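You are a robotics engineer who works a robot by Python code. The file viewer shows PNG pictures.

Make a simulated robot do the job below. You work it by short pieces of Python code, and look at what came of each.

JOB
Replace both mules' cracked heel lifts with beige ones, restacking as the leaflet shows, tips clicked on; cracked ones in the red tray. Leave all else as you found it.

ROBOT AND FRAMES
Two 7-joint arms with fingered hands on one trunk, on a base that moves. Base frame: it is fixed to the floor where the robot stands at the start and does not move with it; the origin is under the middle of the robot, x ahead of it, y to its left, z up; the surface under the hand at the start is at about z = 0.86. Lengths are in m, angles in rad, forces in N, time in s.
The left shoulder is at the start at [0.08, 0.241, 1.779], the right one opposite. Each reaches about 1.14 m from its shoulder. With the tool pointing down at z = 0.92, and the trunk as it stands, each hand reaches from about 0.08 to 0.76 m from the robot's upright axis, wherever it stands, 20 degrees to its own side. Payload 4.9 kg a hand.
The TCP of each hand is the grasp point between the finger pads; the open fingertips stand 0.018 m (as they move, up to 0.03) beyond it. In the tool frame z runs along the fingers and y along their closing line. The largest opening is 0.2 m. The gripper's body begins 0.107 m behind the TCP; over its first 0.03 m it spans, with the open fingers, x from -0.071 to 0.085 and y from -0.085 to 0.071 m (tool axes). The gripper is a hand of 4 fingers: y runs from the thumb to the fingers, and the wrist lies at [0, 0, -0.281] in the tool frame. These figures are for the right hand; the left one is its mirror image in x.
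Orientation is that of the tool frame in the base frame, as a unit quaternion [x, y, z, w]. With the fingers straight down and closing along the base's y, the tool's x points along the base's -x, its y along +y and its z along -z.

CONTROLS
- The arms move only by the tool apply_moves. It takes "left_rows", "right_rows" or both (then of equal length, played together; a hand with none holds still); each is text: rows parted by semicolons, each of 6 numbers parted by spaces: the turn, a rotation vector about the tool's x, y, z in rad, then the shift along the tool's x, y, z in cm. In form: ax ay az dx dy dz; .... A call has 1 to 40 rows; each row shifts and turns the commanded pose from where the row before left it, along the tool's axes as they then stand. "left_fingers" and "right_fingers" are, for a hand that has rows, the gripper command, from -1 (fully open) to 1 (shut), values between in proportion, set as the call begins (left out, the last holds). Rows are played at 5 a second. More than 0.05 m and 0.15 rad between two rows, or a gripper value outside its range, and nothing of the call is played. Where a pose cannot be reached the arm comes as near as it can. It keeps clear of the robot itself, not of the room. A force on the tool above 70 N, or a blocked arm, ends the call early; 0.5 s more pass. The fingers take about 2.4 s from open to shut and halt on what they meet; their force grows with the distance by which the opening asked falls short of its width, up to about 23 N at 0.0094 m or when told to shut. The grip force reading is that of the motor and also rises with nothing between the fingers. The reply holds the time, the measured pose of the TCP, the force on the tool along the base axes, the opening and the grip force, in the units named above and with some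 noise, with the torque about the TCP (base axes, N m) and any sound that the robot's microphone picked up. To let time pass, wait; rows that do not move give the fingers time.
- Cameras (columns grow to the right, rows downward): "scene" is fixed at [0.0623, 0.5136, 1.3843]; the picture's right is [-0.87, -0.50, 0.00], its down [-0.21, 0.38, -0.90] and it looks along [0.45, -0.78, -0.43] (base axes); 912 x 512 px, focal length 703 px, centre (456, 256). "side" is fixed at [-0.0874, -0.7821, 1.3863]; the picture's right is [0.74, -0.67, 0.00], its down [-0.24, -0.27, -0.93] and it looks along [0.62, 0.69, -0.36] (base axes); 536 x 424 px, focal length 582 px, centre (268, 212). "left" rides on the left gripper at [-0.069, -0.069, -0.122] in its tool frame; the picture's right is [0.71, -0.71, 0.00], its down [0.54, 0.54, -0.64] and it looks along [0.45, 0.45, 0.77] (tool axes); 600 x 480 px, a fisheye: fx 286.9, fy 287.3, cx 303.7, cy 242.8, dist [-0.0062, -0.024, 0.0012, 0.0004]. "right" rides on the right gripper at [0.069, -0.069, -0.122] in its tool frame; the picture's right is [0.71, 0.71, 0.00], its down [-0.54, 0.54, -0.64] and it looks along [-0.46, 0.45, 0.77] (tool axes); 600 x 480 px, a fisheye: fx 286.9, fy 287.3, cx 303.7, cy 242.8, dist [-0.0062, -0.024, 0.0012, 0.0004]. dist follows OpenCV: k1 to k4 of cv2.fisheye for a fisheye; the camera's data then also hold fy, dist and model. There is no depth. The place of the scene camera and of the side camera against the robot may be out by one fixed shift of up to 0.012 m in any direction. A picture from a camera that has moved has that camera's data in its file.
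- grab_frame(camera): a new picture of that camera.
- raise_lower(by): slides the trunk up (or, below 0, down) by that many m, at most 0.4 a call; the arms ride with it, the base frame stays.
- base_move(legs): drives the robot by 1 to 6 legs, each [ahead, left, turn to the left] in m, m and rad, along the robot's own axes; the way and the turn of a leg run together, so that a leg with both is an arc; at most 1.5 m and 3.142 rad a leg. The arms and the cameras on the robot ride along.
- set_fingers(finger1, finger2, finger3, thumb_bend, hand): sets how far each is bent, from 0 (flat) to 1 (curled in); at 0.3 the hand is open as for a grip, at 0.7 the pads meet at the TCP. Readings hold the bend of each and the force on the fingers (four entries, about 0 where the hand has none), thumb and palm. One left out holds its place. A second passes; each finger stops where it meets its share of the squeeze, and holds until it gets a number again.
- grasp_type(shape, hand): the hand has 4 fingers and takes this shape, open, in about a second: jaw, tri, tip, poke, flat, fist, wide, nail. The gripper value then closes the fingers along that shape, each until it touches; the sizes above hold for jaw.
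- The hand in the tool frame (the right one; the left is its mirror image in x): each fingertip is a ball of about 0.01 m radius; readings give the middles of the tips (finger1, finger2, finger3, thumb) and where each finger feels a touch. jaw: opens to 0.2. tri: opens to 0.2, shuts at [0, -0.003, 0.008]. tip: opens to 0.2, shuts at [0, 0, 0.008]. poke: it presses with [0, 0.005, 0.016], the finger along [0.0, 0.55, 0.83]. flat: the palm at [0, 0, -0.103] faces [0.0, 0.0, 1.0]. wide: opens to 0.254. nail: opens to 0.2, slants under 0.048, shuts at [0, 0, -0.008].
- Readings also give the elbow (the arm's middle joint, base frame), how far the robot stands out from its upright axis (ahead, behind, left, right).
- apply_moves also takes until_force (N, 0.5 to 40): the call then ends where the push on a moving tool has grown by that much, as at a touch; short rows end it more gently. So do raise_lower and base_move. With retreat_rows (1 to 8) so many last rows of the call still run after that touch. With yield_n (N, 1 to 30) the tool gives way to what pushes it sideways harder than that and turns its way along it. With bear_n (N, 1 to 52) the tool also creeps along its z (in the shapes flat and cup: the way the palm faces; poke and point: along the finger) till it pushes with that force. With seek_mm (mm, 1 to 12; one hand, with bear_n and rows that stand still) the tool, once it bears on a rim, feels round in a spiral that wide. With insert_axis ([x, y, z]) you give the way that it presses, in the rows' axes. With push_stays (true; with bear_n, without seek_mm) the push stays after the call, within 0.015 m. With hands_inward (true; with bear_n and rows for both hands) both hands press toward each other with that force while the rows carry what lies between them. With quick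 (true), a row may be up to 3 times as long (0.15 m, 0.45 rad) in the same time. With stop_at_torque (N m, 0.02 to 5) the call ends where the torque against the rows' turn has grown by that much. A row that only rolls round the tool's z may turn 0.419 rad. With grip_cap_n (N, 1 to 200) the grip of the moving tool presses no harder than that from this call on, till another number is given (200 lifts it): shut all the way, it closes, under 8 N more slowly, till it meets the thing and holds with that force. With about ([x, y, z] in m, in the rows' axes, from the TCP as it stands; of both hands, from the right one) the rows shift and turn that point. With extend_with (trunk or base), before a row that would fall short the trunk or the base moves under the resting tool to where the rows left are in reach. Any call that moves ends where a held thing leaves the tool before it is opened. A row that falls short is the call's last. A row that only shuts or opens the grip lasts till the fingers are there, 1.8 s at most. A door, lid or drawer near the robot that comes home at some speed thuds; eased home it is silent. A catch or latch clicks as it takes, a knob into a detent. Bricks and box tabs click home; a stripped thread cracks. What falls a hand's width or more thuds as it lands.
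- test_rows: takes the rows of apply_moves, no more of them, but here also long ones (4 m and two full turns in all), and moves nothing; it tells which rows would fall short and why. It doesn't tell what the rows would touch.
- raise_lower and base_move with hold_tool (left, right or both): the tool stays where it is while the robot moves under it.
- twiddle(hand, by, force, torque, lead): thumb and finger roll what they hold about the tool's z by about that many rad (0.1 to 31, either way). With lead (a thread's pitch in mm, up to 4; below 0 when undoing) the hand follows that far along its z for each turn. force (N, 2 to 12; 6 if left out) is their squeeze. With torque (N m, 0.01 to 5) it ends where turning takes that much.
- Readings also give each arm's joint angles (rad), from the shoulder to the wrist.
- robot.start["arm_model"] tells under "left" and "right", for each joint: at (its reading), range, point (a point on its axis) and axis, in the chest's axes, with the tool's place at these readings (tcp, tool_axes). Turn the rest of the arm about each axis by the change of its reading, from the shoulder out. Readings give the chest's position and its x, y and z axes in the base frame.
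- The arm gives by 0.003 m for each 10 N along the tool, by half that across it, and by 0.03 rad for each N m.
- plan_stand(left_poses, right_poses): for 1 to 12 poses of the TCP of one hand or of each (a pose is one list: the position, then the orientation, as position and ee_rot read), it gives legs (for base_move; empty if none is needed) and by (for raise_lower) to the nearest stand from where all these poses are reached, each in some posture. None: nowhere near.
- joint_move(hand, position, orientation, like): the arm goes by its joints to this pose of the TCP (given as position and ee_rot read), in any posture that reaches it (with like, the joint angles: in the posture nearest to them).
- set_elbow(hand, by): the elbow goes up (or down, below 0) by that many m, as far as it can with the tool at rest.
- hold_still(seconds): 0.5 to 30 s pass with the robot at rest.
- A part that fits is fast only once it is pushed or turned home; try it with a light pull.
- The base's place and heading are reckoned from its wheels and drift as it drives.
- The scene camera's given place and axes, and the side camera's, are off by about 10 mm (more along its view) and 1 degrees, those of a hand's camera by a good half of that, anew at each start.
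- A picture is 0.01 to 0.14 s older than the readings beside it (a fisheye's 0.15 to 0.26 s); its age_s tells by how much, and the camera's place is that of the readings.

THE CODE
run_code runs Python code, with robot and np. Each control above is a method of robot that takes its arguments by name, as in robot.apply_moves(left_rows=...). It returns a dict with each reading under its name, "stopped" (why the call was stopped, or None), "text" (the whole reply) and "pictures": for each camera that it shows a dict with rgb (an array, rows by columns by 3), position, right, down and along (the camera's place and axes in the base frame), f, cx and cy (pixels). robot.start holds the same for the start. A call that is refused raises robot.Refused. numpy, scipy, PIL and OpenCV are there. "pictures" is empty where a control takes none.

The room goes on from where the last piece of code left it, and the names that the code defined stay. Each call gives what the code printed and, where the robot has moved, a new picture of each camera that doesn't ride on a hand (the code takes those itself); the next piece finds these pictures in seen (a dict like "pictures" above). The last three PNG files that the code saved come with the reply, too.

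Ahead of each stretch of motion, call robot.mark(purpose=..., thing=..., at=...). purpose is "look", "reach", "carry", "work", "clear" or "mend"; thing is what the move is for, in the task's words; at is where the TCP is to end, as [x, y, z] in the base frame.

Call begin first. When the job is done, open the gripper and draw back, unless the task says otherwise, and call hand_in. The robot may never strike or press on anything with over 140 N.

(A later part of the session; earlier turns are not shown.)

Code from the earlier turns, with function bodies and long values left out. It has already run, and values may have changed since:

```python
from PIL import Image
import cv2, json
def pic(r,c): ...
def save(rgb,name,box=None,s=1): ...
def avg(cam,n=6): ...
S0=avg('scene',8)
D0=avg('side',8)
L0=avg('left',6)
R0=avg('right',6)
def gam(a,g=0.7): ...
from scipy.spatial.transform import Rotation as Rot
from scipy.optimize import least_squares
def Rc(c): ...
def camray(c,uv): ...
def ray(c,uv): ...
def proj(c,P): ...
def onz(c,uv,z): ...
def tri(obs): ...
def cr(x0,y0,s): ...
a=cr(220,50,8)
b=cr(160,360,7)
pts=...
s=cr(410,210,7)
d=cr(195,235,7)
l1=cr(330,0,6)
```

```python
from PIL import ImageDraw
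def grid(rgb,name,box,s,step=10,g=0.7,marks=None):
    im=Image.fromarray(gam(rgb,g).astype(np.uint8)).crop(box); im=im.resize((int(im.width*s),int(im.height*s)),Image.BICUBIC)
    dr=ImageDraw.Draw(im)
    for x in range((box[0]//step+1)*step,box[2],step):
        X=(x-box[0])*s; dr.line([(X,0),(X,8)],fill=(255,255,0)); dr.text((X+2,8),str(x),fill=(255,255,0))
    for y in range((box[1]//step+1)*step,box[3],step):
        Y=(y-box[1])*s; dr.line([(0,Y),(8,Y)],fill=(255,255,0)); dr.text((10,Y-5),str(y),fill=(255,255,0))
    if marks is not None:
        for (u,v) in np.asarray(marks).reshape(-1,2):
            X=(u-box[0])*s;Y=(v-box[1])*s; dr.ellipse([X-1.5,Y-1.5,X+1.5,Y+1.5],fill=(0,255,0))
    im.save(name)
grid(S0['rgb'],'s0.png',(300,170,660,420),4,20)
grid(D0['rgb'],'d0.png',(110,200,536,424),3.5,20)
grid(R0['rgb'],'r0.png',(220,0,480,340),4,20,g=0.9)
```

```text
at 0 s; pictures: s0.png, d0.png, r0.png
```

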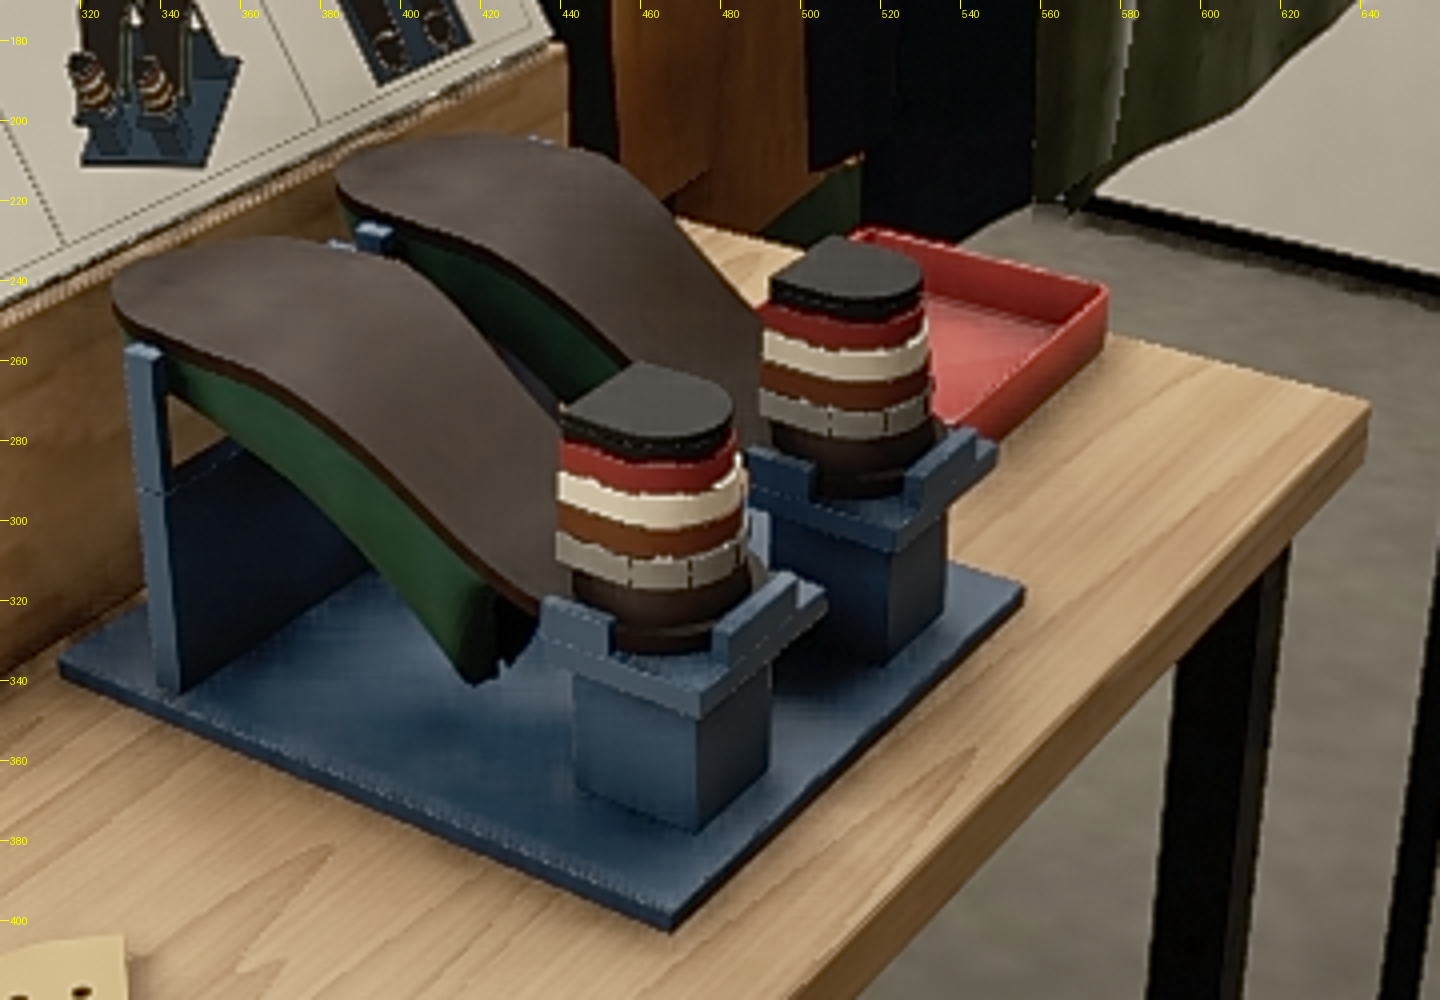

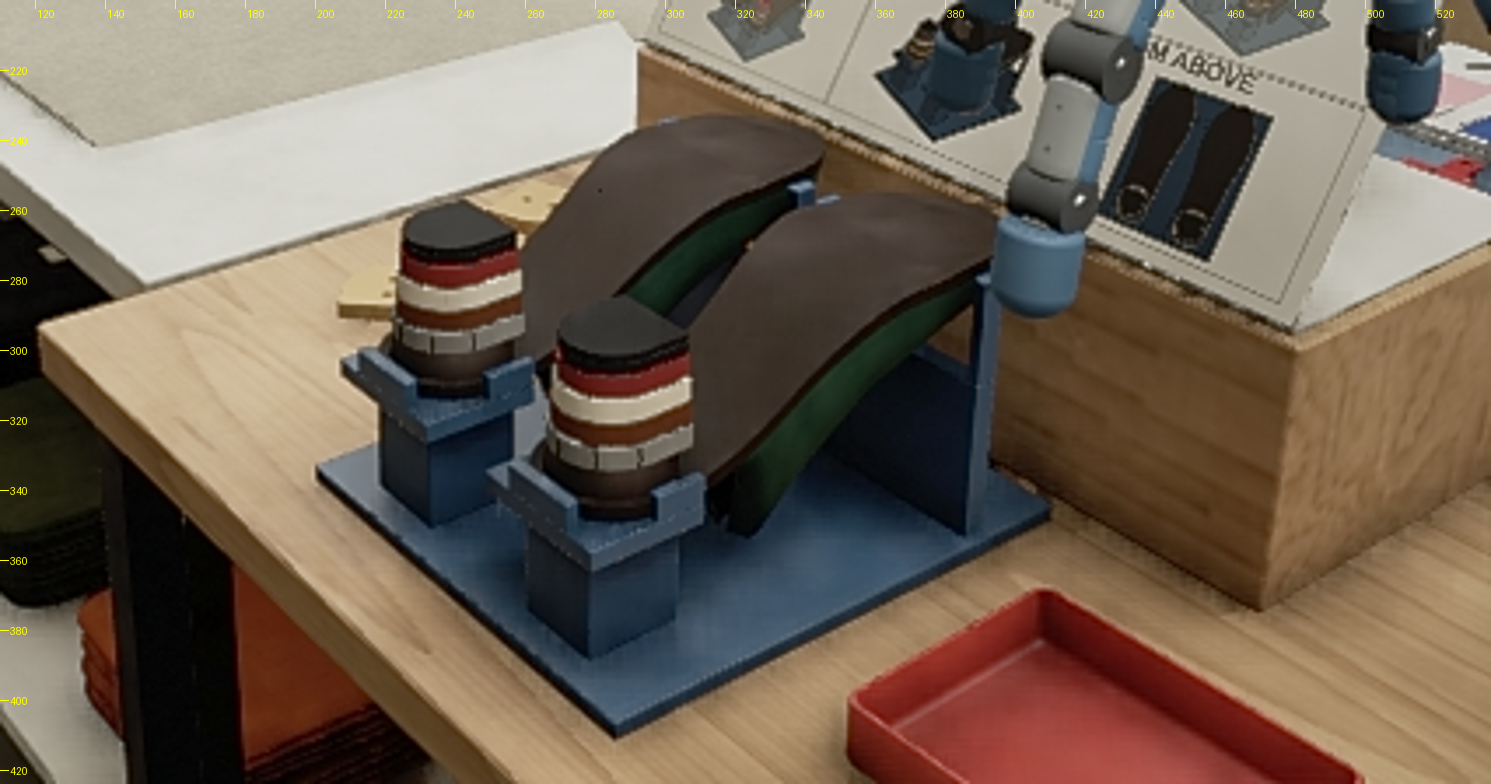

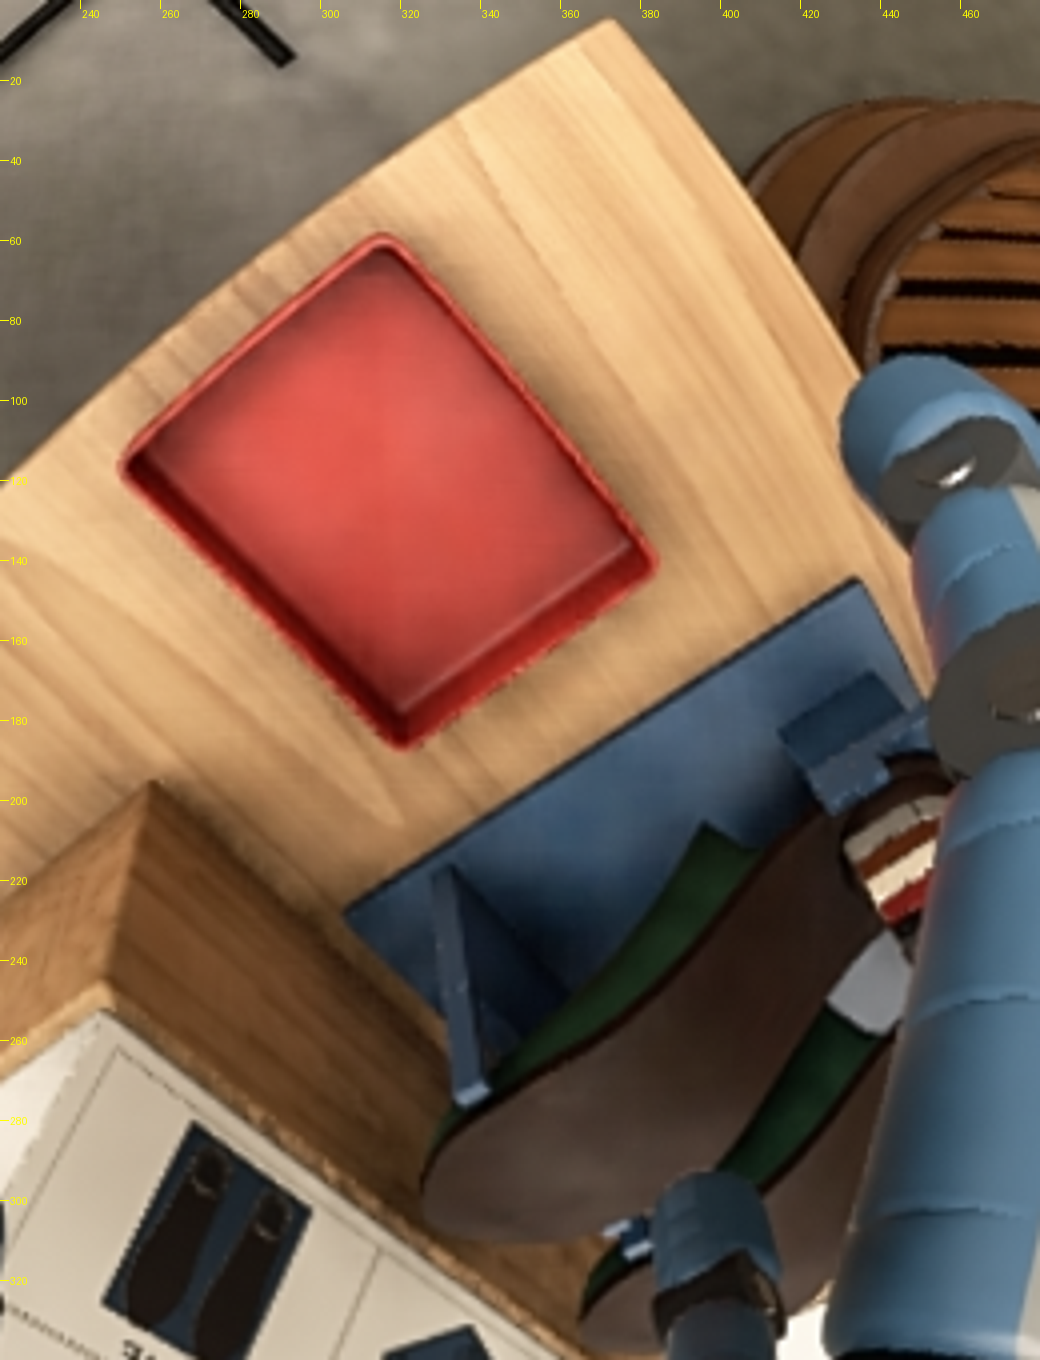

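```python
S=cr(300,170,4); D=cr(110,200,3.5); Rr=cr(220,0,4)
obs={
'B1hr':{'L':a(303,256),'S':b(372,229)},'B1hf':{'L':a(262,336),'S':b(317,292),'D':d(460,152)},'B1c1':{'L':a(124,345),'S':b(146,320)},'B1c2':{'L':a(349,443),'S':b(412,360)},
'B2hr':{'L':a(837,640),'S':b(1011,422)},'B2hf':{'L':a(926,648),'S':b(1122,406),'D':d(182,343)},'B2c1':{'L':a(1004,545),'S':b(1196,305)},'B2c2':{'L':a(975,768),'S':b(1210,494),'D':d(80,362)},
'tLp':{'S':s(211,443),'D':d(325,155),'L':l1(850,785)},'tLm':{'S':s(345,352),'D':d(437,212)},
'tRp':{'S':s(578,208),'D':d(650,343),'L':l1(1197,555)},'tRm':{'S':s(685,132),'D':d(781,418),'L':l1(1285,493)},
'bNp':{'S':S(670,915),'D':D(316,467),'L':l1(615,852)},'bNm':{'S':S(1025,585),'D':D(618,722),'R':Rr(858,582)},
'bFp':{'S':S(58,660),'L':l1(92,122)},'bFm':{'D':D(1051,505),'R':Rr(343,915)},
'TNm':{'S':S(1371,402),'R':Rr(612,15)},'TNp':{'D':D(38,326),'L':(345,219.5)},'TFp':{'S':(72,366),'L':(147,30)},
'XNm':{'D':D(1263,610),'R':Rr(152,782)},'XNmt':{'D':D(1297,347),'R':Rr(103,985),'S':S(566,44)},
'Lfl':{'S':(234.5,277),'L':(280,49),'D':D(637,42)},'Lfr':{'S':S(553,36),'R':Rr(103,1010),'D':D(1294,328)},'Ltl':{'S':(116,46),'D':(356.4,70.6)},
'tr1':{'S':S(1108,290),'R':Rr(382,236)},'tr2':{'S':S(862,230),'R':Rr(121,466),'D':D(1362,780)},'tr3':{'R':Rr(402,748),'D':D(1043,590)},'tr4':{'R':Rr(656,566),'D':D(850,698)},
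'postLp':{'S':S(143,347),'L':l1(388,248)},'postLm':{'S':S(343,243),'L':l1(758,47),'D':D(801,186),'R':Rr(637,1250)},'postRp':{'S':S(374,227),'L':l1(820,20),'D':D(828,200),'R':Rr(617,1229)},'postRm':{'D':D(986,279),'R':Rr(472,1094),'S':S(540,140)},
}
base={'S':S0,'D':D0,'L':L0,'R':R0}
def adj(c,x):
    c=dict(c); M=Rc(c)@Rot.from_rotvec(x[3:]).as_matrix()
    c['position']=np.array(c['position'])+x[:3]; c['right'],c['down'],c['along']=M.T; return c
names=list(obs); P0=np.array([tri([(base[k],uv) for k,uv in obs[n].items()])[0] for n in names])
groups=[['B1hr','B1hf','B1c1','B1c2','B2hr','B2hf','B2c1','B2c2'],['tLp','tLm','tRp','tRm'],['bNp','bNm','bFp','bFm'],['TNm','TNp','TFp','XNm'],['tr1','tr2','tr3','tr4'],['postLp','postLm','postRp','postRm'],['Lfl','Lfr']]
def res(x):
    cs={k:adj(base[k],x[6*i:6*i+6]) for i,k in enumerate('SDLR')}; P=x[24:].reshape(-1,3); r=[]
    for n,p in zip(names,P):
        for k,uv in obs[n].items(): r+=list((proj(cs[k],p)-uv)/0.5)
    for i,k in enumerate('SDLR'):
        sp,sr=(0.01,0.012) if k in 'SD' else (0.0035,0.007)
        r+=list(x[6*i:6*i+3]/sp)+list(x[6*i+3:6*i+6]/sr)
    for g in groups:
        z=np.array([P[names.index(n),2] for n in g]); r+=list((z-z.mean())/0.0005)
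    return np.array(r)
sol=least_squares(res,np.r_[np.zeros(24),P0.ravel()],loss='soft_l1')
x=sol.x; print(x[:24].reshape(4,6)); PT=dict(zip(names,x[24:].reshape(-1,3)))
CS={k:adj(base[k],x[6*i:6*i+6]) for i,k in enumerate('SDLR')}; camadj={k:x[6*i:6*i+6].copy() for i,k in enumerate('SDLR')}
for n in names: print(n,PT[n],{k:np.round(proj(CS[k],PT[n])-uv,1).tolist() for k,uv in obs[n].items()})
```

```text
[[ 0.004  -0.0171  0.0004 -0.0067 -0.0004  0.008 ]
 [ 0.01   -0.0011  0.0016  0.0091 -0.0012 -0.0022]
 [ 0.0013  0.0059 -0.0122 -0.0013  0.0022  0.0118]
 [-0.0036 -0.0021  0.0069  0.0025 -0.0007 -0.0042]]
B1hr [0.6617 0.0447 0.8684] {'L': [0.1, 0.0], 'S': [-0.0, -0.1]}
B1hf [0.6569 0.0617 0.8685] {'L': [0.2, -0.1], 'S': [-0.2, -0.1], 'D': [-0.3, 0.2]}
B1c1 [0.6762 0.0808 0.8684] {'L': [0.2, 0.1], 'S': [-0.1, -0.1]}
B1c2 [0.6291 0.067  0.8684] {'L': [0.4, 0.0], 'S': [-0.3, -0.1]}
B2hr [0.5317 0.0311 0.8685] {'L': [0.0, 0.0], 'S': [-0.0, -0.0]}
B2hf [0.5185 0.0191 0.8685] {'L': [-0.1, -0.3], 'S': [-0.0, -0.1], 'D': [-0.5, 0.1]}
B2c1 [ 0.524  -0.007   0.8687] {'L': [-0.1, -0.2], 'S': [0.1, 0.2]}
B2c2 [0.4922 0.0295 0.8685] {'L': [-0.0, -0.4], 'S': [0.0, 0.0], 'D': [-0.4, -0.2]}
tLp [ 0.4477 -0.1339  1.0015] {'S': [0.2, 0.3], 'D': [0.2, -0.7], 'L': [-0.0, -0.1]}
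tLm [ 0.4452 -0.175   1.0016] {'S': [-0.0, 0.1], 'D': [0.0, 0.1]}
tRp [ 0.4376 -0.2499  1.0014] {'S': [-0.1, -0.4], 'D': [-0.1, 0.2], 'L': [-0.1, 0.1]}
tRm [ 0.4349 -0.2895  1.0014] {'S': [-0.3, 0.0], 'D': [-0.3, 0.1], 'L': [0.7, -0.2]}
bNp [ 0.3898 -0.095   0.867 ] {'S': [0.1, -0.3], 'D': [0.1, 0.1], 'L': [-0.4, 0.2]}
bNm [ 0.3704 -0.3208  0.8673] {'S': [-0.4, -0.1], 'D': [-0.0, 0.6], 'R': [0.2, 0.0]}
bFp [ 0.64   -0.1166  0.867 ] {'S': [0.1, -0.2], 'L': [-0.1, 0.1]}
bFm [ 0.6201 -0.3433  0.8672] {'D': [0.2, 0.3], 'R': [0.2, 0.3]}
TNm [ 0.307  -0.5382  0.8583] {'S': [0.1, -0.3], 'R': [0.0, 0.1]}
TNp [0.3674 0.1296 0.8584] {'D': [0.4, 0.1], 'L': [0.0, 0.6]}
TFp [0.8769 0.0849 0.8586] {'S': [-0.0, 0.2], 'L': [0.0, -0.2]}
XNm [ 0.6325 -0.4418  0.8585] {'D': [-0.6, 0.1], 'R': [-0.7, -0.0]}
XNmt [ 0.6286 -0.4423  0.987 ] {'D': [-0.2, -0.1], 'R': [-0.2, -0.0], 'S': [0.1, 0.1]}
Lfl [ 0.6689 -0.0231  0.9918] {'S': [0.9, 0.2], 'L': [-0.4, 0.2], 'D': [1.4, -0.7]}
Lfr [ 0.6326 -0.438   0.9919] {'S': [-0.2, -0.3], 'R': [-0.1, -0.1], 'D': [-0.2, 0.2]}
Ltl [ 0.8199 -0.0365  1.249 ] {'S': [-0.0, -0.2], 'D': [-0.0, 0.3]}
tr1 [ 0.4196 -0.53    0.8865] {'S': [-0.2, -0.1], 'R': [0.1, -0.1]}
tr2 [ 0.5322 -0.536   0.8865] {'S': [1.6, 0.6], 'R': [-0.4, 0.1], 'D': [-0.1, -0.3]}
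tr3 [ 0.5409 -0.3934  0.8865] {'R': [0.1, -0.0], 'D': [0.1, -0.1]}
tr4 [ 0.4287 -0.386   0.8867] {'R': [0.0, 0.3], 'D': [0.0, 0.4]}
postLp [ 0.5935 -0.1208  0.9948] {'S': [0.1, 0.1], 'L': [-0.0, -0.1]}
postLm [ 0.5842 -0.2171  0.9947] {'S': [-0.3, 0.3], 'L': [0.2, 0.0], 'D': [0.3, -0.3], 'R': [0.2, -0.3]}
postRp [ 0.5825 -0.2347  0.9947] {'S': [0.3, 0.0], 'L': [-0.3, 0.1], 'D': [0.1, -0.5], 'R': [-0.1, -0.2]}
postRm [ 0.5737 -0.3309  0.9944] {'D': [0.7, -0.7], 'R': [0.3, 0.0], 'S': [0.1, 0.1]}
at 0 s; pictures: none, as the robot has not moved
```

```python
def topview(c,center,z,half=0.05,res=0.0001,yaw=0.,g=0.7):
    n=int(2*half/res); u=(np.arange(n)+0.5)*res-half
    A,B=np.meshgrid(u,u)   # picture right = -y', picture up = +x'
    xx=-B; yy=-A
    X=center[0]+xx*np.cos(yaw)-yy*np.sin(yaw); Y=center[1]+xx*np.sin(yaw)+yy*np.cos(yaw)
    uv=proj(c,np.stack([X,Y,np.full_like(X,z)],-1))-0.5
    return cv2.remap(gam(c['rgb'],g).astype(np.float32),uv[...,0].astype(np.float32),uv[...,1].astype(np.float32),cv2.INTER_CUBIC).clip(0,255).astype(np.uint8)
def gridlines(im,res,step=0.01):
    im=im.copy(); n=im.shape[0]; k=int(round(step/res))
    for i in range(n//2%k,n,k):
        im[i,::4]=(0,255,0) if i==n//2 else (0,160,255); im[::4,i]=(0,255,0) if i==n//2 else (0,160,255)
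    return im
ims=[]
for B in ('B1','B2'):
    c0=(PT[B+'hr']+PT[B+'hf'])/2; dv=PT[B+'hf']-PT[B+'hr']; e=PT[B+'c1']-PT[B+'c2']; yaw=np.arctan2(dv[1],dv[0]); print(B,c0,np.degrees(yaw),np.linalg.norm(dv),np.degrees(np.arctan2(e[1],e[0])),np.linalg.norm(e))
    ims.append(np.hstack([gridlines(topview(CS[k],c0,0.8685,0.035,0.0001,yaw),0.0001) for k in 'LS']))
Image.fromarray(np.vstack(ims)).save('a.png')
HY=np.radians(-5.0); ex=np.array([np.cos(HY),np.sin(HY),0]); ey=np.array([-np.sin(HY),np.cos(HY),0])
ims=[]
for t in ('tL','tR'):
    c0=(PT[t+'p']+PT[t+'m'])/2-0.02*ex; print(c0)
    ims.append(np.hstack([gridlines(topview(CS[k],c0,1.0015,0.035,0.0001,HY),0.0001) for k in 'DS']))
Image.fromarray(np.vstack(ims)).save('b.png')
# side elevation through the +y flank of the left heel
def planeview(c,o,e1,e2,w,h,res,g=0.6):
    u=(np.arange(int(w/res))+0.5)*res; v=(np.arange(int(h/res))+0.5)*res
    A,B=np.meshgrid(u,v); P=o+A[...,None]*e1+B[...,None]*e2
    uv=proj(c,P)-0.5
    return cv2.remap(gam(c['rgb'],g).astype(np.float32),uv[...,0].astype(np.float32),uv[...,1].astype(np.float32),cv2.INTER_CUBIC).clip(0,255).astype(np.uint8)
o=(PT['tLp']+PT['tLm'])/2+0.023*ey+0.08*ex; o[2]=1.02
im=planeview(CS['S'],o,-ex,np.array([0,0,-1.]),0.14,0.11,0.0001)
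im[::100,::4]=(0,160,255); im[::4,::100]=(0,160,255)
Image.fromarray(im).save('c.png')
```

```text
B1 [0.6593 0.0532 0.8684] 105.87498034525143 0.01762692942156502 16.347905899818937 0.04904004162585331
B2 [0.5251 0.0251 0.8685] -137.87283274122893 0.017755243184641004 -48.93261246937633 0.04833232408444175
[ 0.4266 -0.1527  1.0015]
[ 0.4164 -0.268   1.0014]
at 0 s; pictures: a.png, b.png, c.png
```

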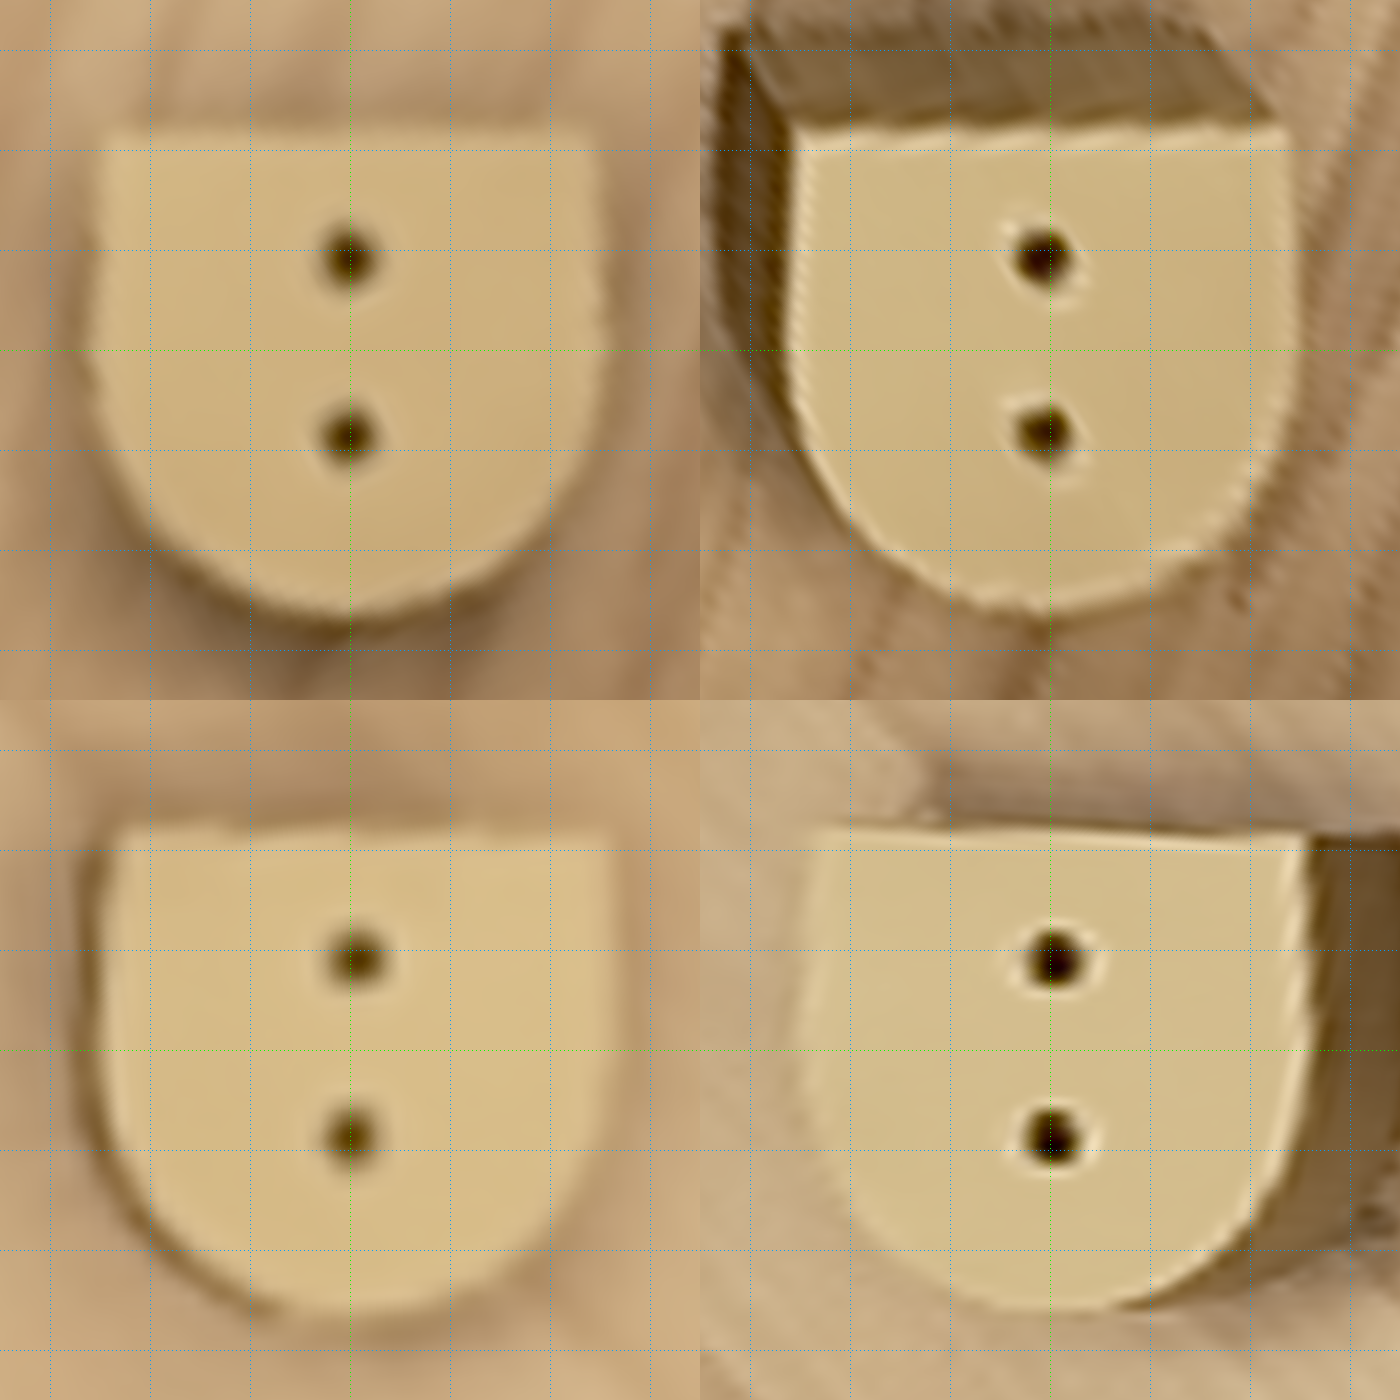

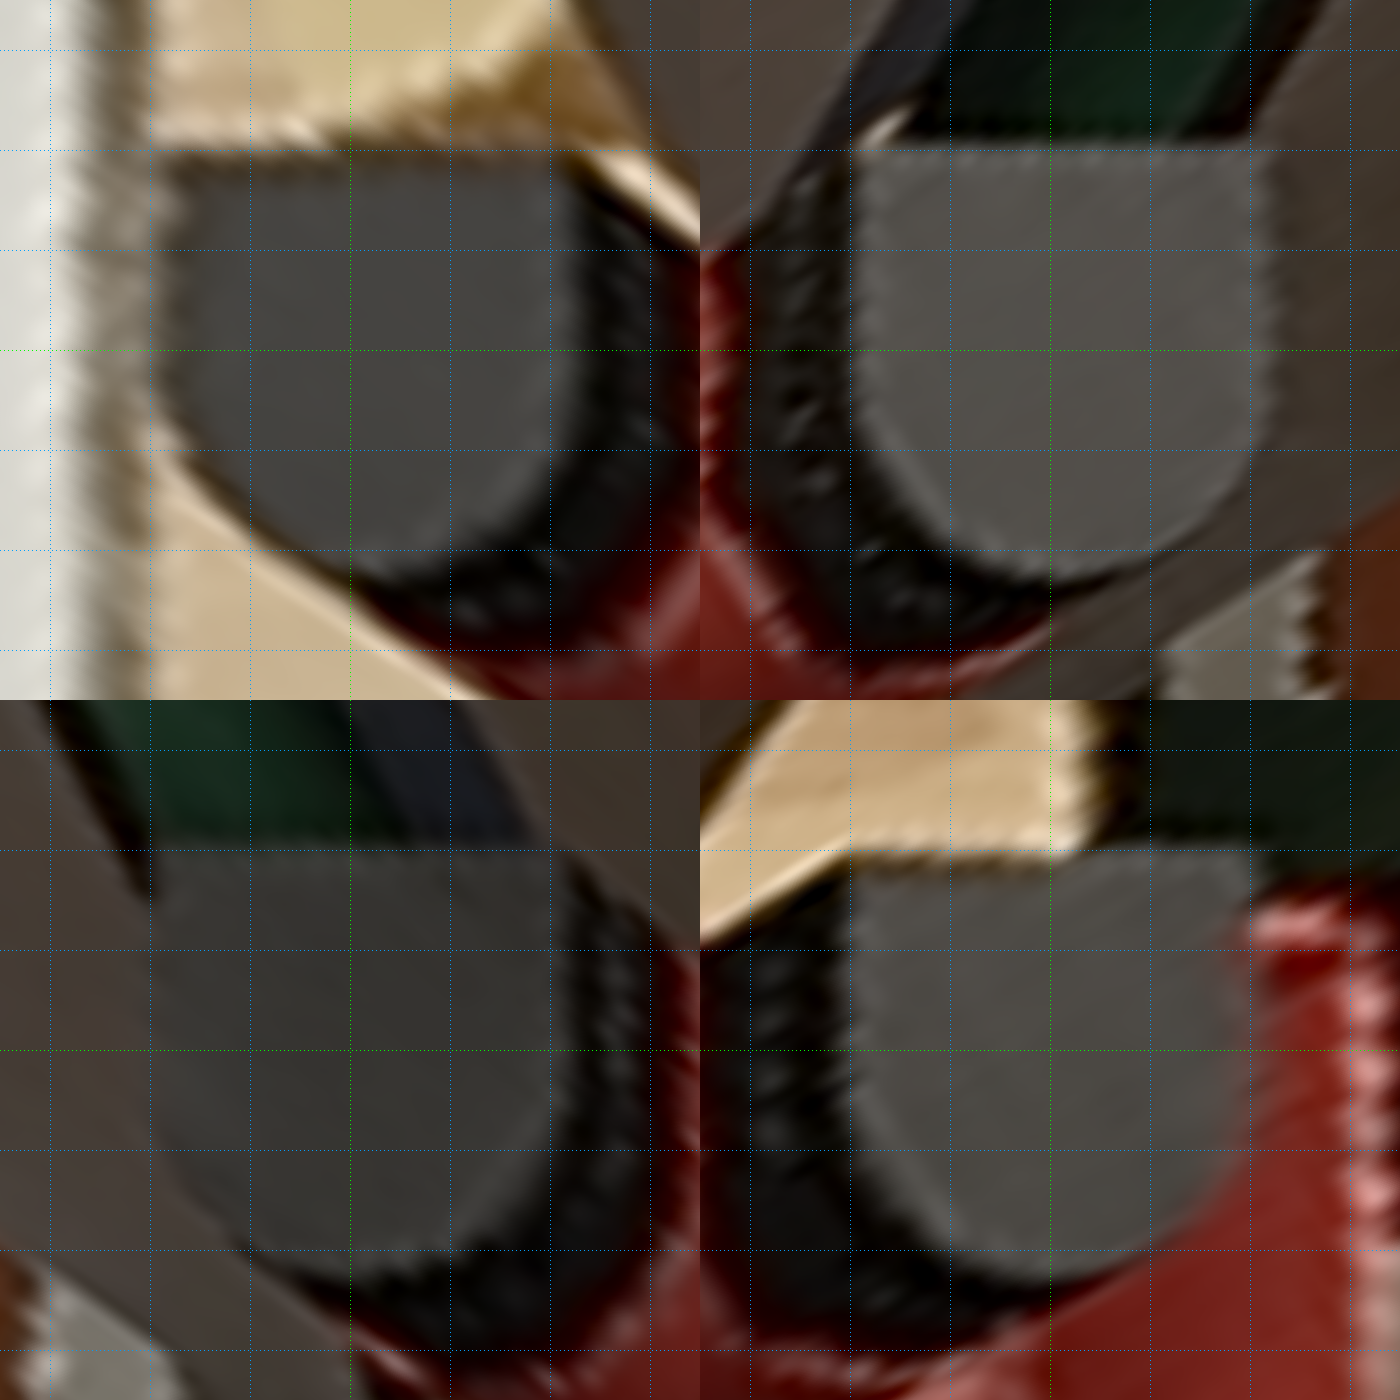

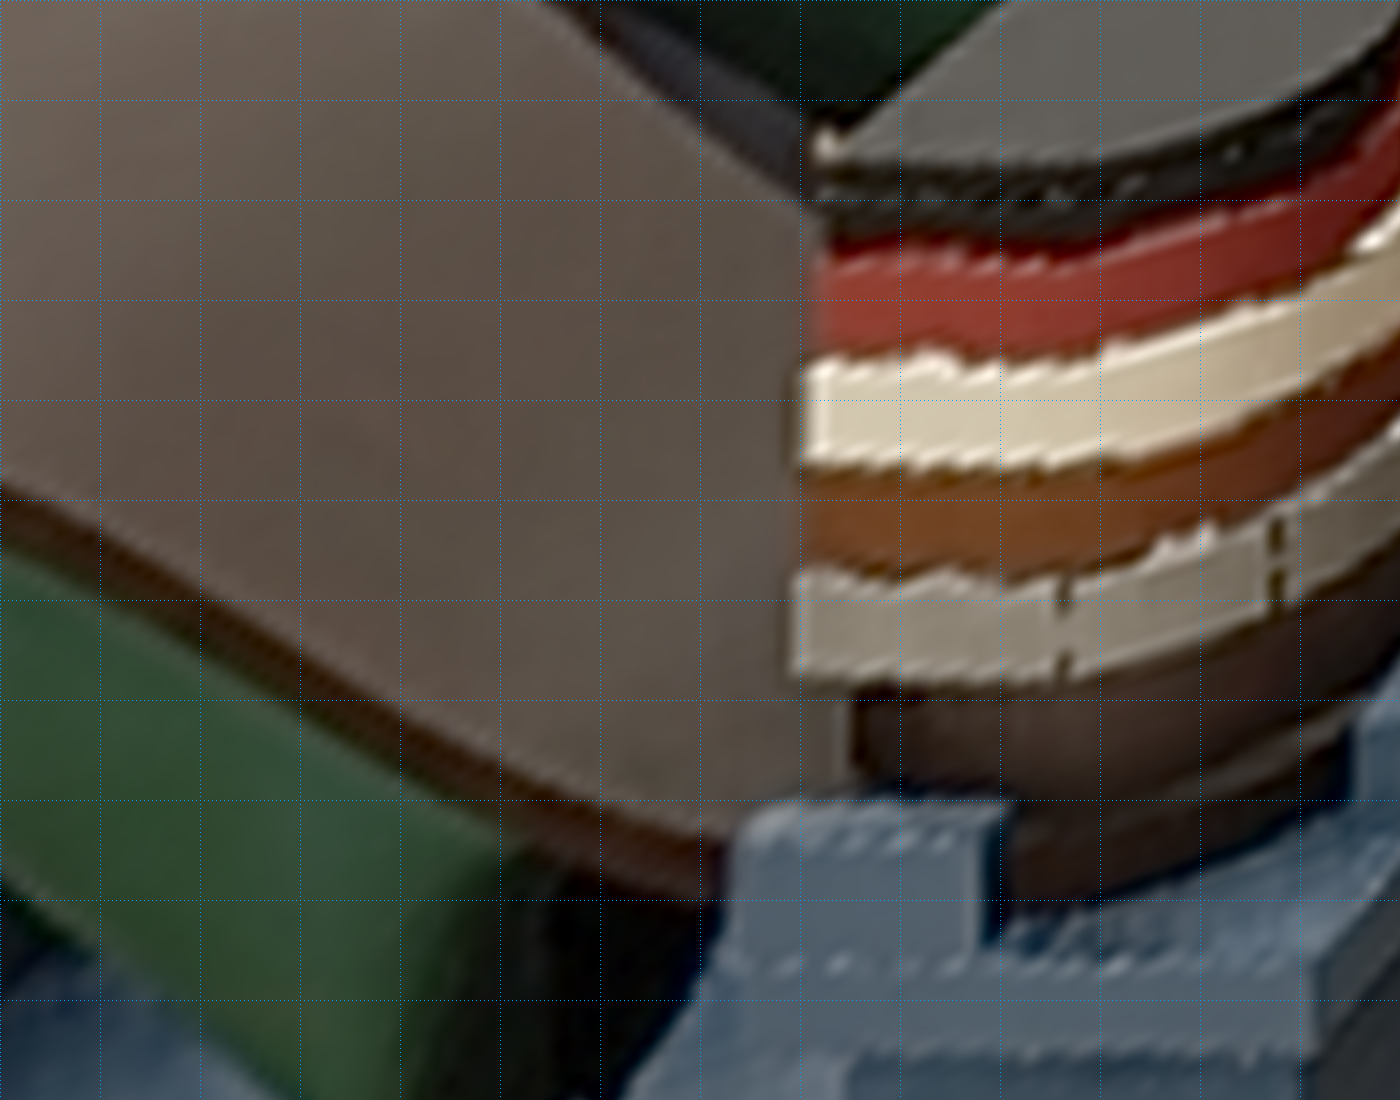

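```python
for i in range(3):
    g=robot.grab_frame(camera='right'); p=g['pictures']['right']; print(p['position'],p['right'],p['along'],p['age_s'],g['taken'] if not isinstance(g['taken'],dict) else '')
print(g['text'])
ST=dict(robot.start)
def Rdown(yaw):
    c,s_=np.cos(yaw),np.sin(yaw); return np.array([[-c,-s_,0],[-s_,c,0],[0,0,-1.]])
def mpose(hand,st=None):
    st=st or ST; return np.array(st[hand+'_position'],float),Rot.from_quat(st[hand+'_ee_rot']).as_matrix()
for h,c in (('right',R0),('left',L0)):
    p,R=mpose(h); print(h,R.T@(c['position']-p)); print(R.T@Rc(c))
def plan(p0,R0_,wps,acc=0.35,blend=0.03):
    """wps: list of (pos,R or None,vmax). Rounded corners, eased ends; gives poses at 5 per second."""
    P=[np.array(p0,float)]+[np.array(w[0],float) for w in wps]; Rs=[R0_]
    for w in wps: Rs.append(Rs[-1] if w[1] is None else w[1])
    n=len(wps); rv=[Rot.from_matrix(Rs[i+1]@Rs[i].T).as_rotvec() for i in range(n)]
    Ls=[max(np.linalg.norm(P[i+1]-P[i]),np.linalg.norm(rv[i])*0.15,1e-6) for i in range(n)]
    cum=np.r_[0,np.cumsum(Ls)]
    def lin(s_):
        i=min(max(np.searchsorted(cum,s_,side='right')-1,0),n-1); t=(s_-cum[i])/Ls[i]
        return P[i]+t*(P[i+1]-P[i]),Rot.from_rotvec(rv[i]*t).as_matrix()@Rs[i],i
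    bl=[min(wps[i][3] if len(wps[i])>3 else blend,0.5*Ls[i],0.5*Ls[i+1]) for i in range(n-1)]
    def at(s_):
        p,R,i=lin(s_)
        for k in range(n-1):
            if bl[k]>0 and abs(s_-cum[k+1])<bl[k]:
                t=(s_-cum[k+1]+bl[k])/(2*bl[k]); A=lin(cum[k+1]-bl[k])[0]; B=lin(cum[k+1]+bl[k])[0]
                p=(1-t)**2*A+2*t*(1-t)*P[k+1]+t*t*B
        return p,R,i
    N=600; ss=np.linspace(0,cum[-1],N); ds=ss[1]; v=np.zeros(N)
    for j,s_ in enumerate(ss):
        i=lin(s_)[2]; w=np.linalg.norm(rv[i])/Ls[i]; v[j]=min(wps[i][2],0.235,0.70/max(w,1e-6))
    v[0]=v[-1]=0.002
    for j in range(1,N): v[j]=min(v[j],np.sqrt(v[j-1]**2+2*acc*ds))
    for j in range(N-2,-1,-1): v[j]=min(v[j],np.sqrt(v[j+1]**2+2*acc*ds))
    T=np.r_[0,np.cumsum(2*ds/(v[1:]+v[:-1]))]; m=max(1,int(np.ceil(T[-1]/0.2)))
    return [at(np.interp(T[-1]*(k+1)/m,T,ss))[:2] for k in range(m)]
def torows(p,R,poses):
    rows=[]
    for q,Q in poses:
        rows.append(np.r_[Rot.from_matrix(R.T@Q).as_rotvec(),100*R.T@(q-p)]); p,R=q,Q
    return rows
def fmt(rows): return '; '.join(' '.join('%.5f'%v for v in r) for r in rows)
HR=np.array([0.4164,-0.268,0])-0.0015*ex; HL=np.array([0.4266,-0.1535,0])-0.0015*ex
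p,R=mpose('right')
rows=torows(p,R,plan(p,R,[(HR+[0,0,1.075],Rdown(HY),0.2)]))
print(len(rows)); t=robot.test_rows(right_rows=fmt(rows)); print(t)
for nm,P,yw in (('B1',[0.659,0.053,0.875],np.radians(106)),('B1',[0.659,0.053,0.875],np.radians(16)),('B2',[0.525,0.025,0.875],np.radians(-138)),('pile',[0.365,-0.48,0.875],HY)):
    for h in ('right','left'):
        print(nm,h,robot.plan_stand(**{h+'_poses':[list(P)+list(Rot.from_matrix(Rdown(yw)).as_quat())]}))
```

```text
[ 0.4196 -0.5509  1.2466] [-0.7071  0.7071  0.0017] [ 0.4538  0.4558 -0.7658] 0.169 
[ 0.4196 -0.5509  1.2466] [-0.7071  0.7071  0.0017] [ 0.4538  0.4558 -0.7658] 0.169 
[ 0.4196 -0.5509  1.2466] [-0.7071  0.7071  0.0017] [ 0.4538  0.4558 -0.7658] 0.169 
taken
right [ 0.0687 -0.0683 -0.1215]
[[ 0.7071 -0.5422 -0.4538]
 [ 0.7071  0.542   0.4543]
 [-0.0003 -0.6421  0.7667]]
left [-0.0688 -0.068  -0.1222]
[[ 0.709   0.54    0.4535]
 [-0.7052  0.5444  0.4544]
 [-0.0015 -0.6419  0.7668]]
9
{'stopped': None, 'text': 'every row is in reach\nright fingertips at the last pose, as now bent (base frame): [[0.305, -0.257, 1.068], [0.423, -0.158, 1.068], [0.522, -0.276, 1.068], [0.404, -0.376, 1.068]]', 'every row is in reach': '', 'right fingertips at the last pose, as now bent (base frame)': [[0.305, -0.257, 1.068], [0.423, -0.158, 1.068], [0.522, -0.276, 1.068], [0.404, -0.376, 1.068]], 'pictures': {}}
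B1 right {'stopped': None, 'text': 'legs: [[0.0, 0.0, 0.262]]\nby: -0.3', 'legs': [[0.0, 0.0, 0.262]], 'by': -0.3, 'pictures': {}}
B1 left {'stopped': None, 'text': 'legs: []\nby: -0.3', 'legs': [], 'by': -0.3, 'pictures': {}}
B1 right {'stopped': None, 'text': 'legs: [[0.0, 0.0, 0.262]]\nby: -0.3', 'legs': [[0.0, 0.0, 0.262]], 'by': -0.3, 'pictures': {}}
B1 left {'stopped': None, 'text': 'legs: []\nby: -0.3', 'legs': [], 'by': -0.3, 'pictures': {}}
B2 right {'stopped': None, 'text': 'legs: [[0.0, 0.0, 0.262]]\nby: -0.1', 'legs': [[0.0, 0.0, 0.262]], 'by': -0.1, 'pictures': {}}
B2 left {'stopped': None, 'text': 'legs: []\nby: -0.2', 'legs': [], 'by': -0.2, 'pictures': {}}
pile right {'stopped': None, 'text': 'legs: []\nby: -0.1', 'legs': [], 'by': -0.1, 'pictures': {}}
pile left {'stopped': None, 'text': 'legs: [[0.075, -0.225, 0.0]]\nby: -0.2', 'legs': [[0.075, -0.225, 0.0]], 'by': -0.2, 'pictures': {}}
at 0 s; pictures: scene, side
```

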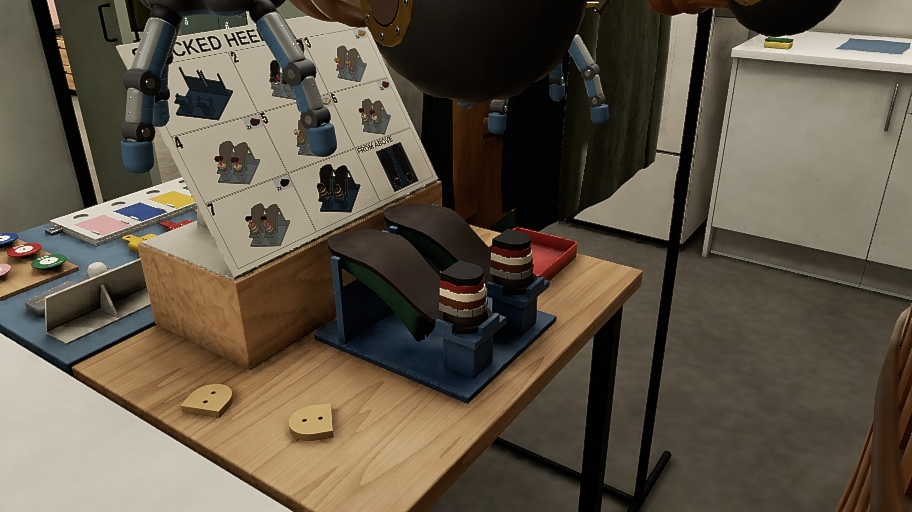

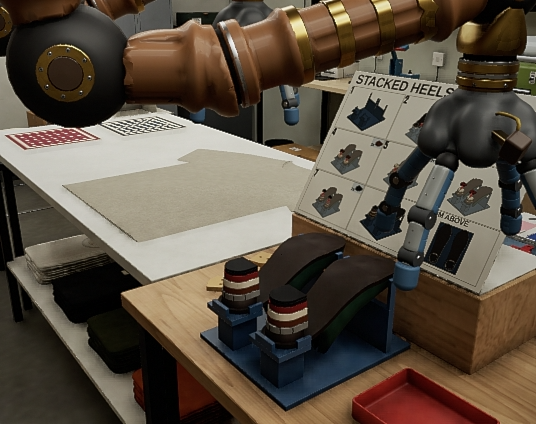

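```python
def test(hand,wps,st=None):
    p,R=mpose(hand,st); rows=torows(p,R,[(np.array(w[0],float),w[1]) for w in wps])
    return robot.test_rows(**{hand+'_rows':fmt(rows)})['text']
D_=lambda deg:Rdown(np.radians(deg))
for nm,P in (('pile1',[0.365,-0.39,0.875]),('pile2',[0.36,-0.485,0.875]),('tray',[0.48,-0.46,0.878]),('HR',[0.415,-0.268,0.965]),('HL',[0.425,-0.153,0.965]),('pileL',[0.42,-0.02,0.875]),('B2',[0.525,0.025,0.875]),('B1',[0.659,0.053,0.875])):
    print('R',nm,test('right',[([P[0],P[1],1.06],D_(-5)),(P,D_(-5))]).split('\nright fing')[0])
for nm,P,y in (('HR',[0.415,-0.268,0.965],-5),('HL',[0.425,-0.153,0.965],-5),('pileL',[0.42,-0.02,0.875],-5),('B2',[0.525,0.025,0.875],-48),('B1',[0.659,0.053,0.875],16)):
    print('L',nm,test('left',[([P[0],P[1],1.06],D_(y)),(P,D_(y))]).split('\nleft fing')[0])
```

```text
R pile1 every row is in reach
R pile2 every row is in reach
R tray every row is in reach
R HR every row is in reach
R HL every row is in reach
R pileL every row is in reach
R B2 right hand would fall short: row 1, 2 (row 1: the arm would meet the other arm; short by 0.089 m and 0.0 rad; the last pose is in reach with the trunk moved by -0.65 m; with extend_with the robot looks for a place from which the rows are in reach)
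R B1 right hand would fall short: row 1, 2 (row 1: the arm would meet the other arm; short by 0.162 m and 0.017 rad; the last pose is in reach with the trunk moved by -0.7 m; with extend_with the robot looks for a place from which the rows are in reach)
L HR every row is in reach
L HL every row is in reach
L pileL every row is in reach
L B2 every row is in reach
L B1 left hand would fall short: row 2 (row 2: the arm is stretched; short by 0.007 m and 0.0 rad; the last pose is in reach with the trunk moved by -0.1 m; with extend_with the robot looks for a place from which the rows are in reach)
at 0 s; pictures: scene, side
```

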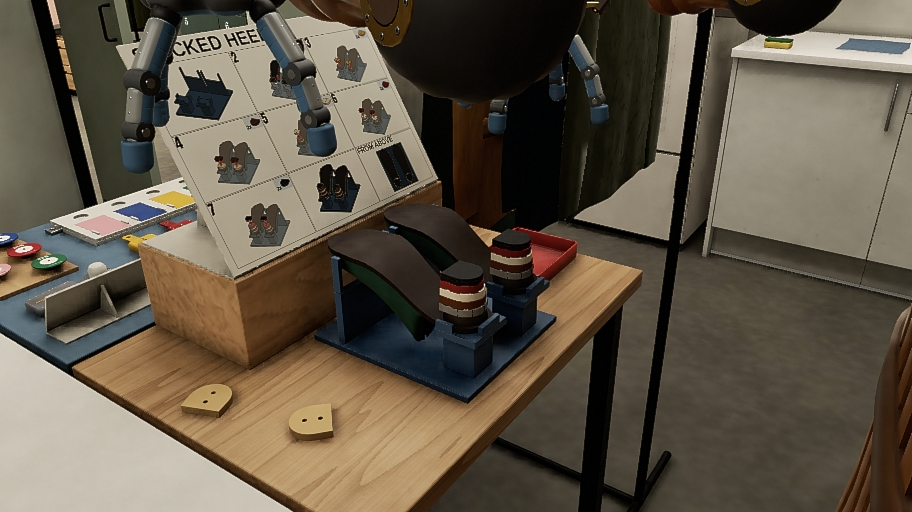

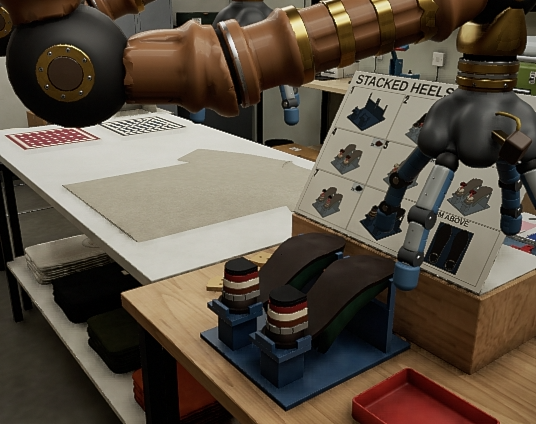

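```python
LOG=[]; FR=[]
def show(r,hand='right'):
    print('t',r.get('clock'),'stopped:',r['stopped'])
    for k in ('position','ee_rot','wrist_force','ft_torque','grip_width','grasp_force','finger forces','fingertips'):
        print('  ',k,r.get(hand+'_'+k))
    extra=[k for k in r if k not in robot.start]
    for k in extra: print('  *',k,r[k])
def do(fn,**kw):
    global ST
    r=fn(**kw); ST={**ST,**{k:v for k,v in r.items() if k!='pictures'}}; LOG.append((kw,{k:v for k,v in r.items() if k!='pictures'})); return r
def snap(cam,tag,n=4):
    c=avg(cam,n); c['tag']=tag; c['cam']=cam; c['st']=dict(ST); FR.append(c); return c
for c,cam in ((R0,'right'),(L0,'left')): c['tag']='start'; c['cam']=cam; c['st']=dict(ST); FR.append(c)
tgt=HR+[0,0,1.07]
robot.mark(purpose='reach',thing="right mule's tip",at=[float(v) for v in tgt])
p,R=mpose('right')
r=do(robot.apply_moves,right_rows=fmt(torows(p,R,plan(p,R,[(tgt,Rdown(HY),0.2)]))),right_fingers=0.34)
print(r['text']); print(tgt, r['pictures'].keys())
c=snap('right','hoverR'); p,R=mpose('right'); print(R.T@(c['position']-p)); print(R.T@Rc(c))
save(gam(c['rgb'],0.8),'r0.png',None,2)
```

```text
clock: 3.0
left_position: [0.5869, 0.0194, 1.2044]
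left_ee_rot: [-0.001, 1.0, 0.001, 0.0]
left_wrist_force: [0.7, -1.5, 1.2]
left_ft_torque: [0.03, -0.01, -0.02]
left_grip_width: 0.1998
left_grasp_force: 0.2
left_shape: jaw
left_bend: [0.3, 0.3, 0.3, 0.3]
left_finger forces: [0.0, 0.1, 0.0, 0.0, 0.0, 0.1]
left_fingertips: [[-0.1106, -0.0002, 0.0079], [-0.0004, 0.1101, 0.0073], [0.1092, -0.0008, 0.0082], [-0.0005, -0.1107, 0.008]]
left_joint angles: [-0.342, 0.265, -0.087, 1.726, 0.024, -1.99, 2.007]
left_elbow: [0.2244, 0.1844, 1.3555]
right_position: [0.4124, -0.2665, 1.0723]
right_ee_rot: [0.043, 0.999, -0.002, 0.0]
right_wrist_force: [0.5, -0.2, 1.0]
right_ft_torque: [0.0, 0.01, 0.01]
right_grip_width: 0.0648
right_grasp_force: 0.0
right_shape: jaw
right_bend: [0.57, 0.57, 0.57, 0.57]
right_finger forces: [0.0, 0.0, 0.1, 0.1, 0.1, 0.1]
right_fingertips: [[0.042, 0.0, 0.0077], [-0.0001, 0.0423, 0.0087], [-0.0418, 0.0002, 0.0081], [-0.0003, -0.0415, 0.0085]]
right_joint angles: [0.265, -0.283, -0.145, 1.988, -0.044, -1.707, -1.614]
right_elbow: [-0.0046, -0.2144, 1.3385]
right joints allow a turn about the tool's z of: [5.585, -1.571]
trunk travel left (down, up): [-0.796, 0.044]
robot x, y, heading: [0.0015, -0.0031, -0.002]
stands out: [0.708, 0.3, 0.34, 0.361]
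chest position: [0.0046, -0.0013, 1.7791]
chest axes: [[1.0, 0.0, -0.0025], [0.0, 1.0, 0.0006], [0.0025, -0.0006, 1.0]]
[ 0.4149 -0.2679  1.07  ] dict_keys([])
[ 0.0675 -0.0686 -0.1207]
[[ 0.7056 -0.5439 -0.4542]
 [ 0.7087  0.5403  0.4539]
 [-0.0015 -0.6421  0.7667]]
at 3 s; pictures: scene, side, r0.png
```

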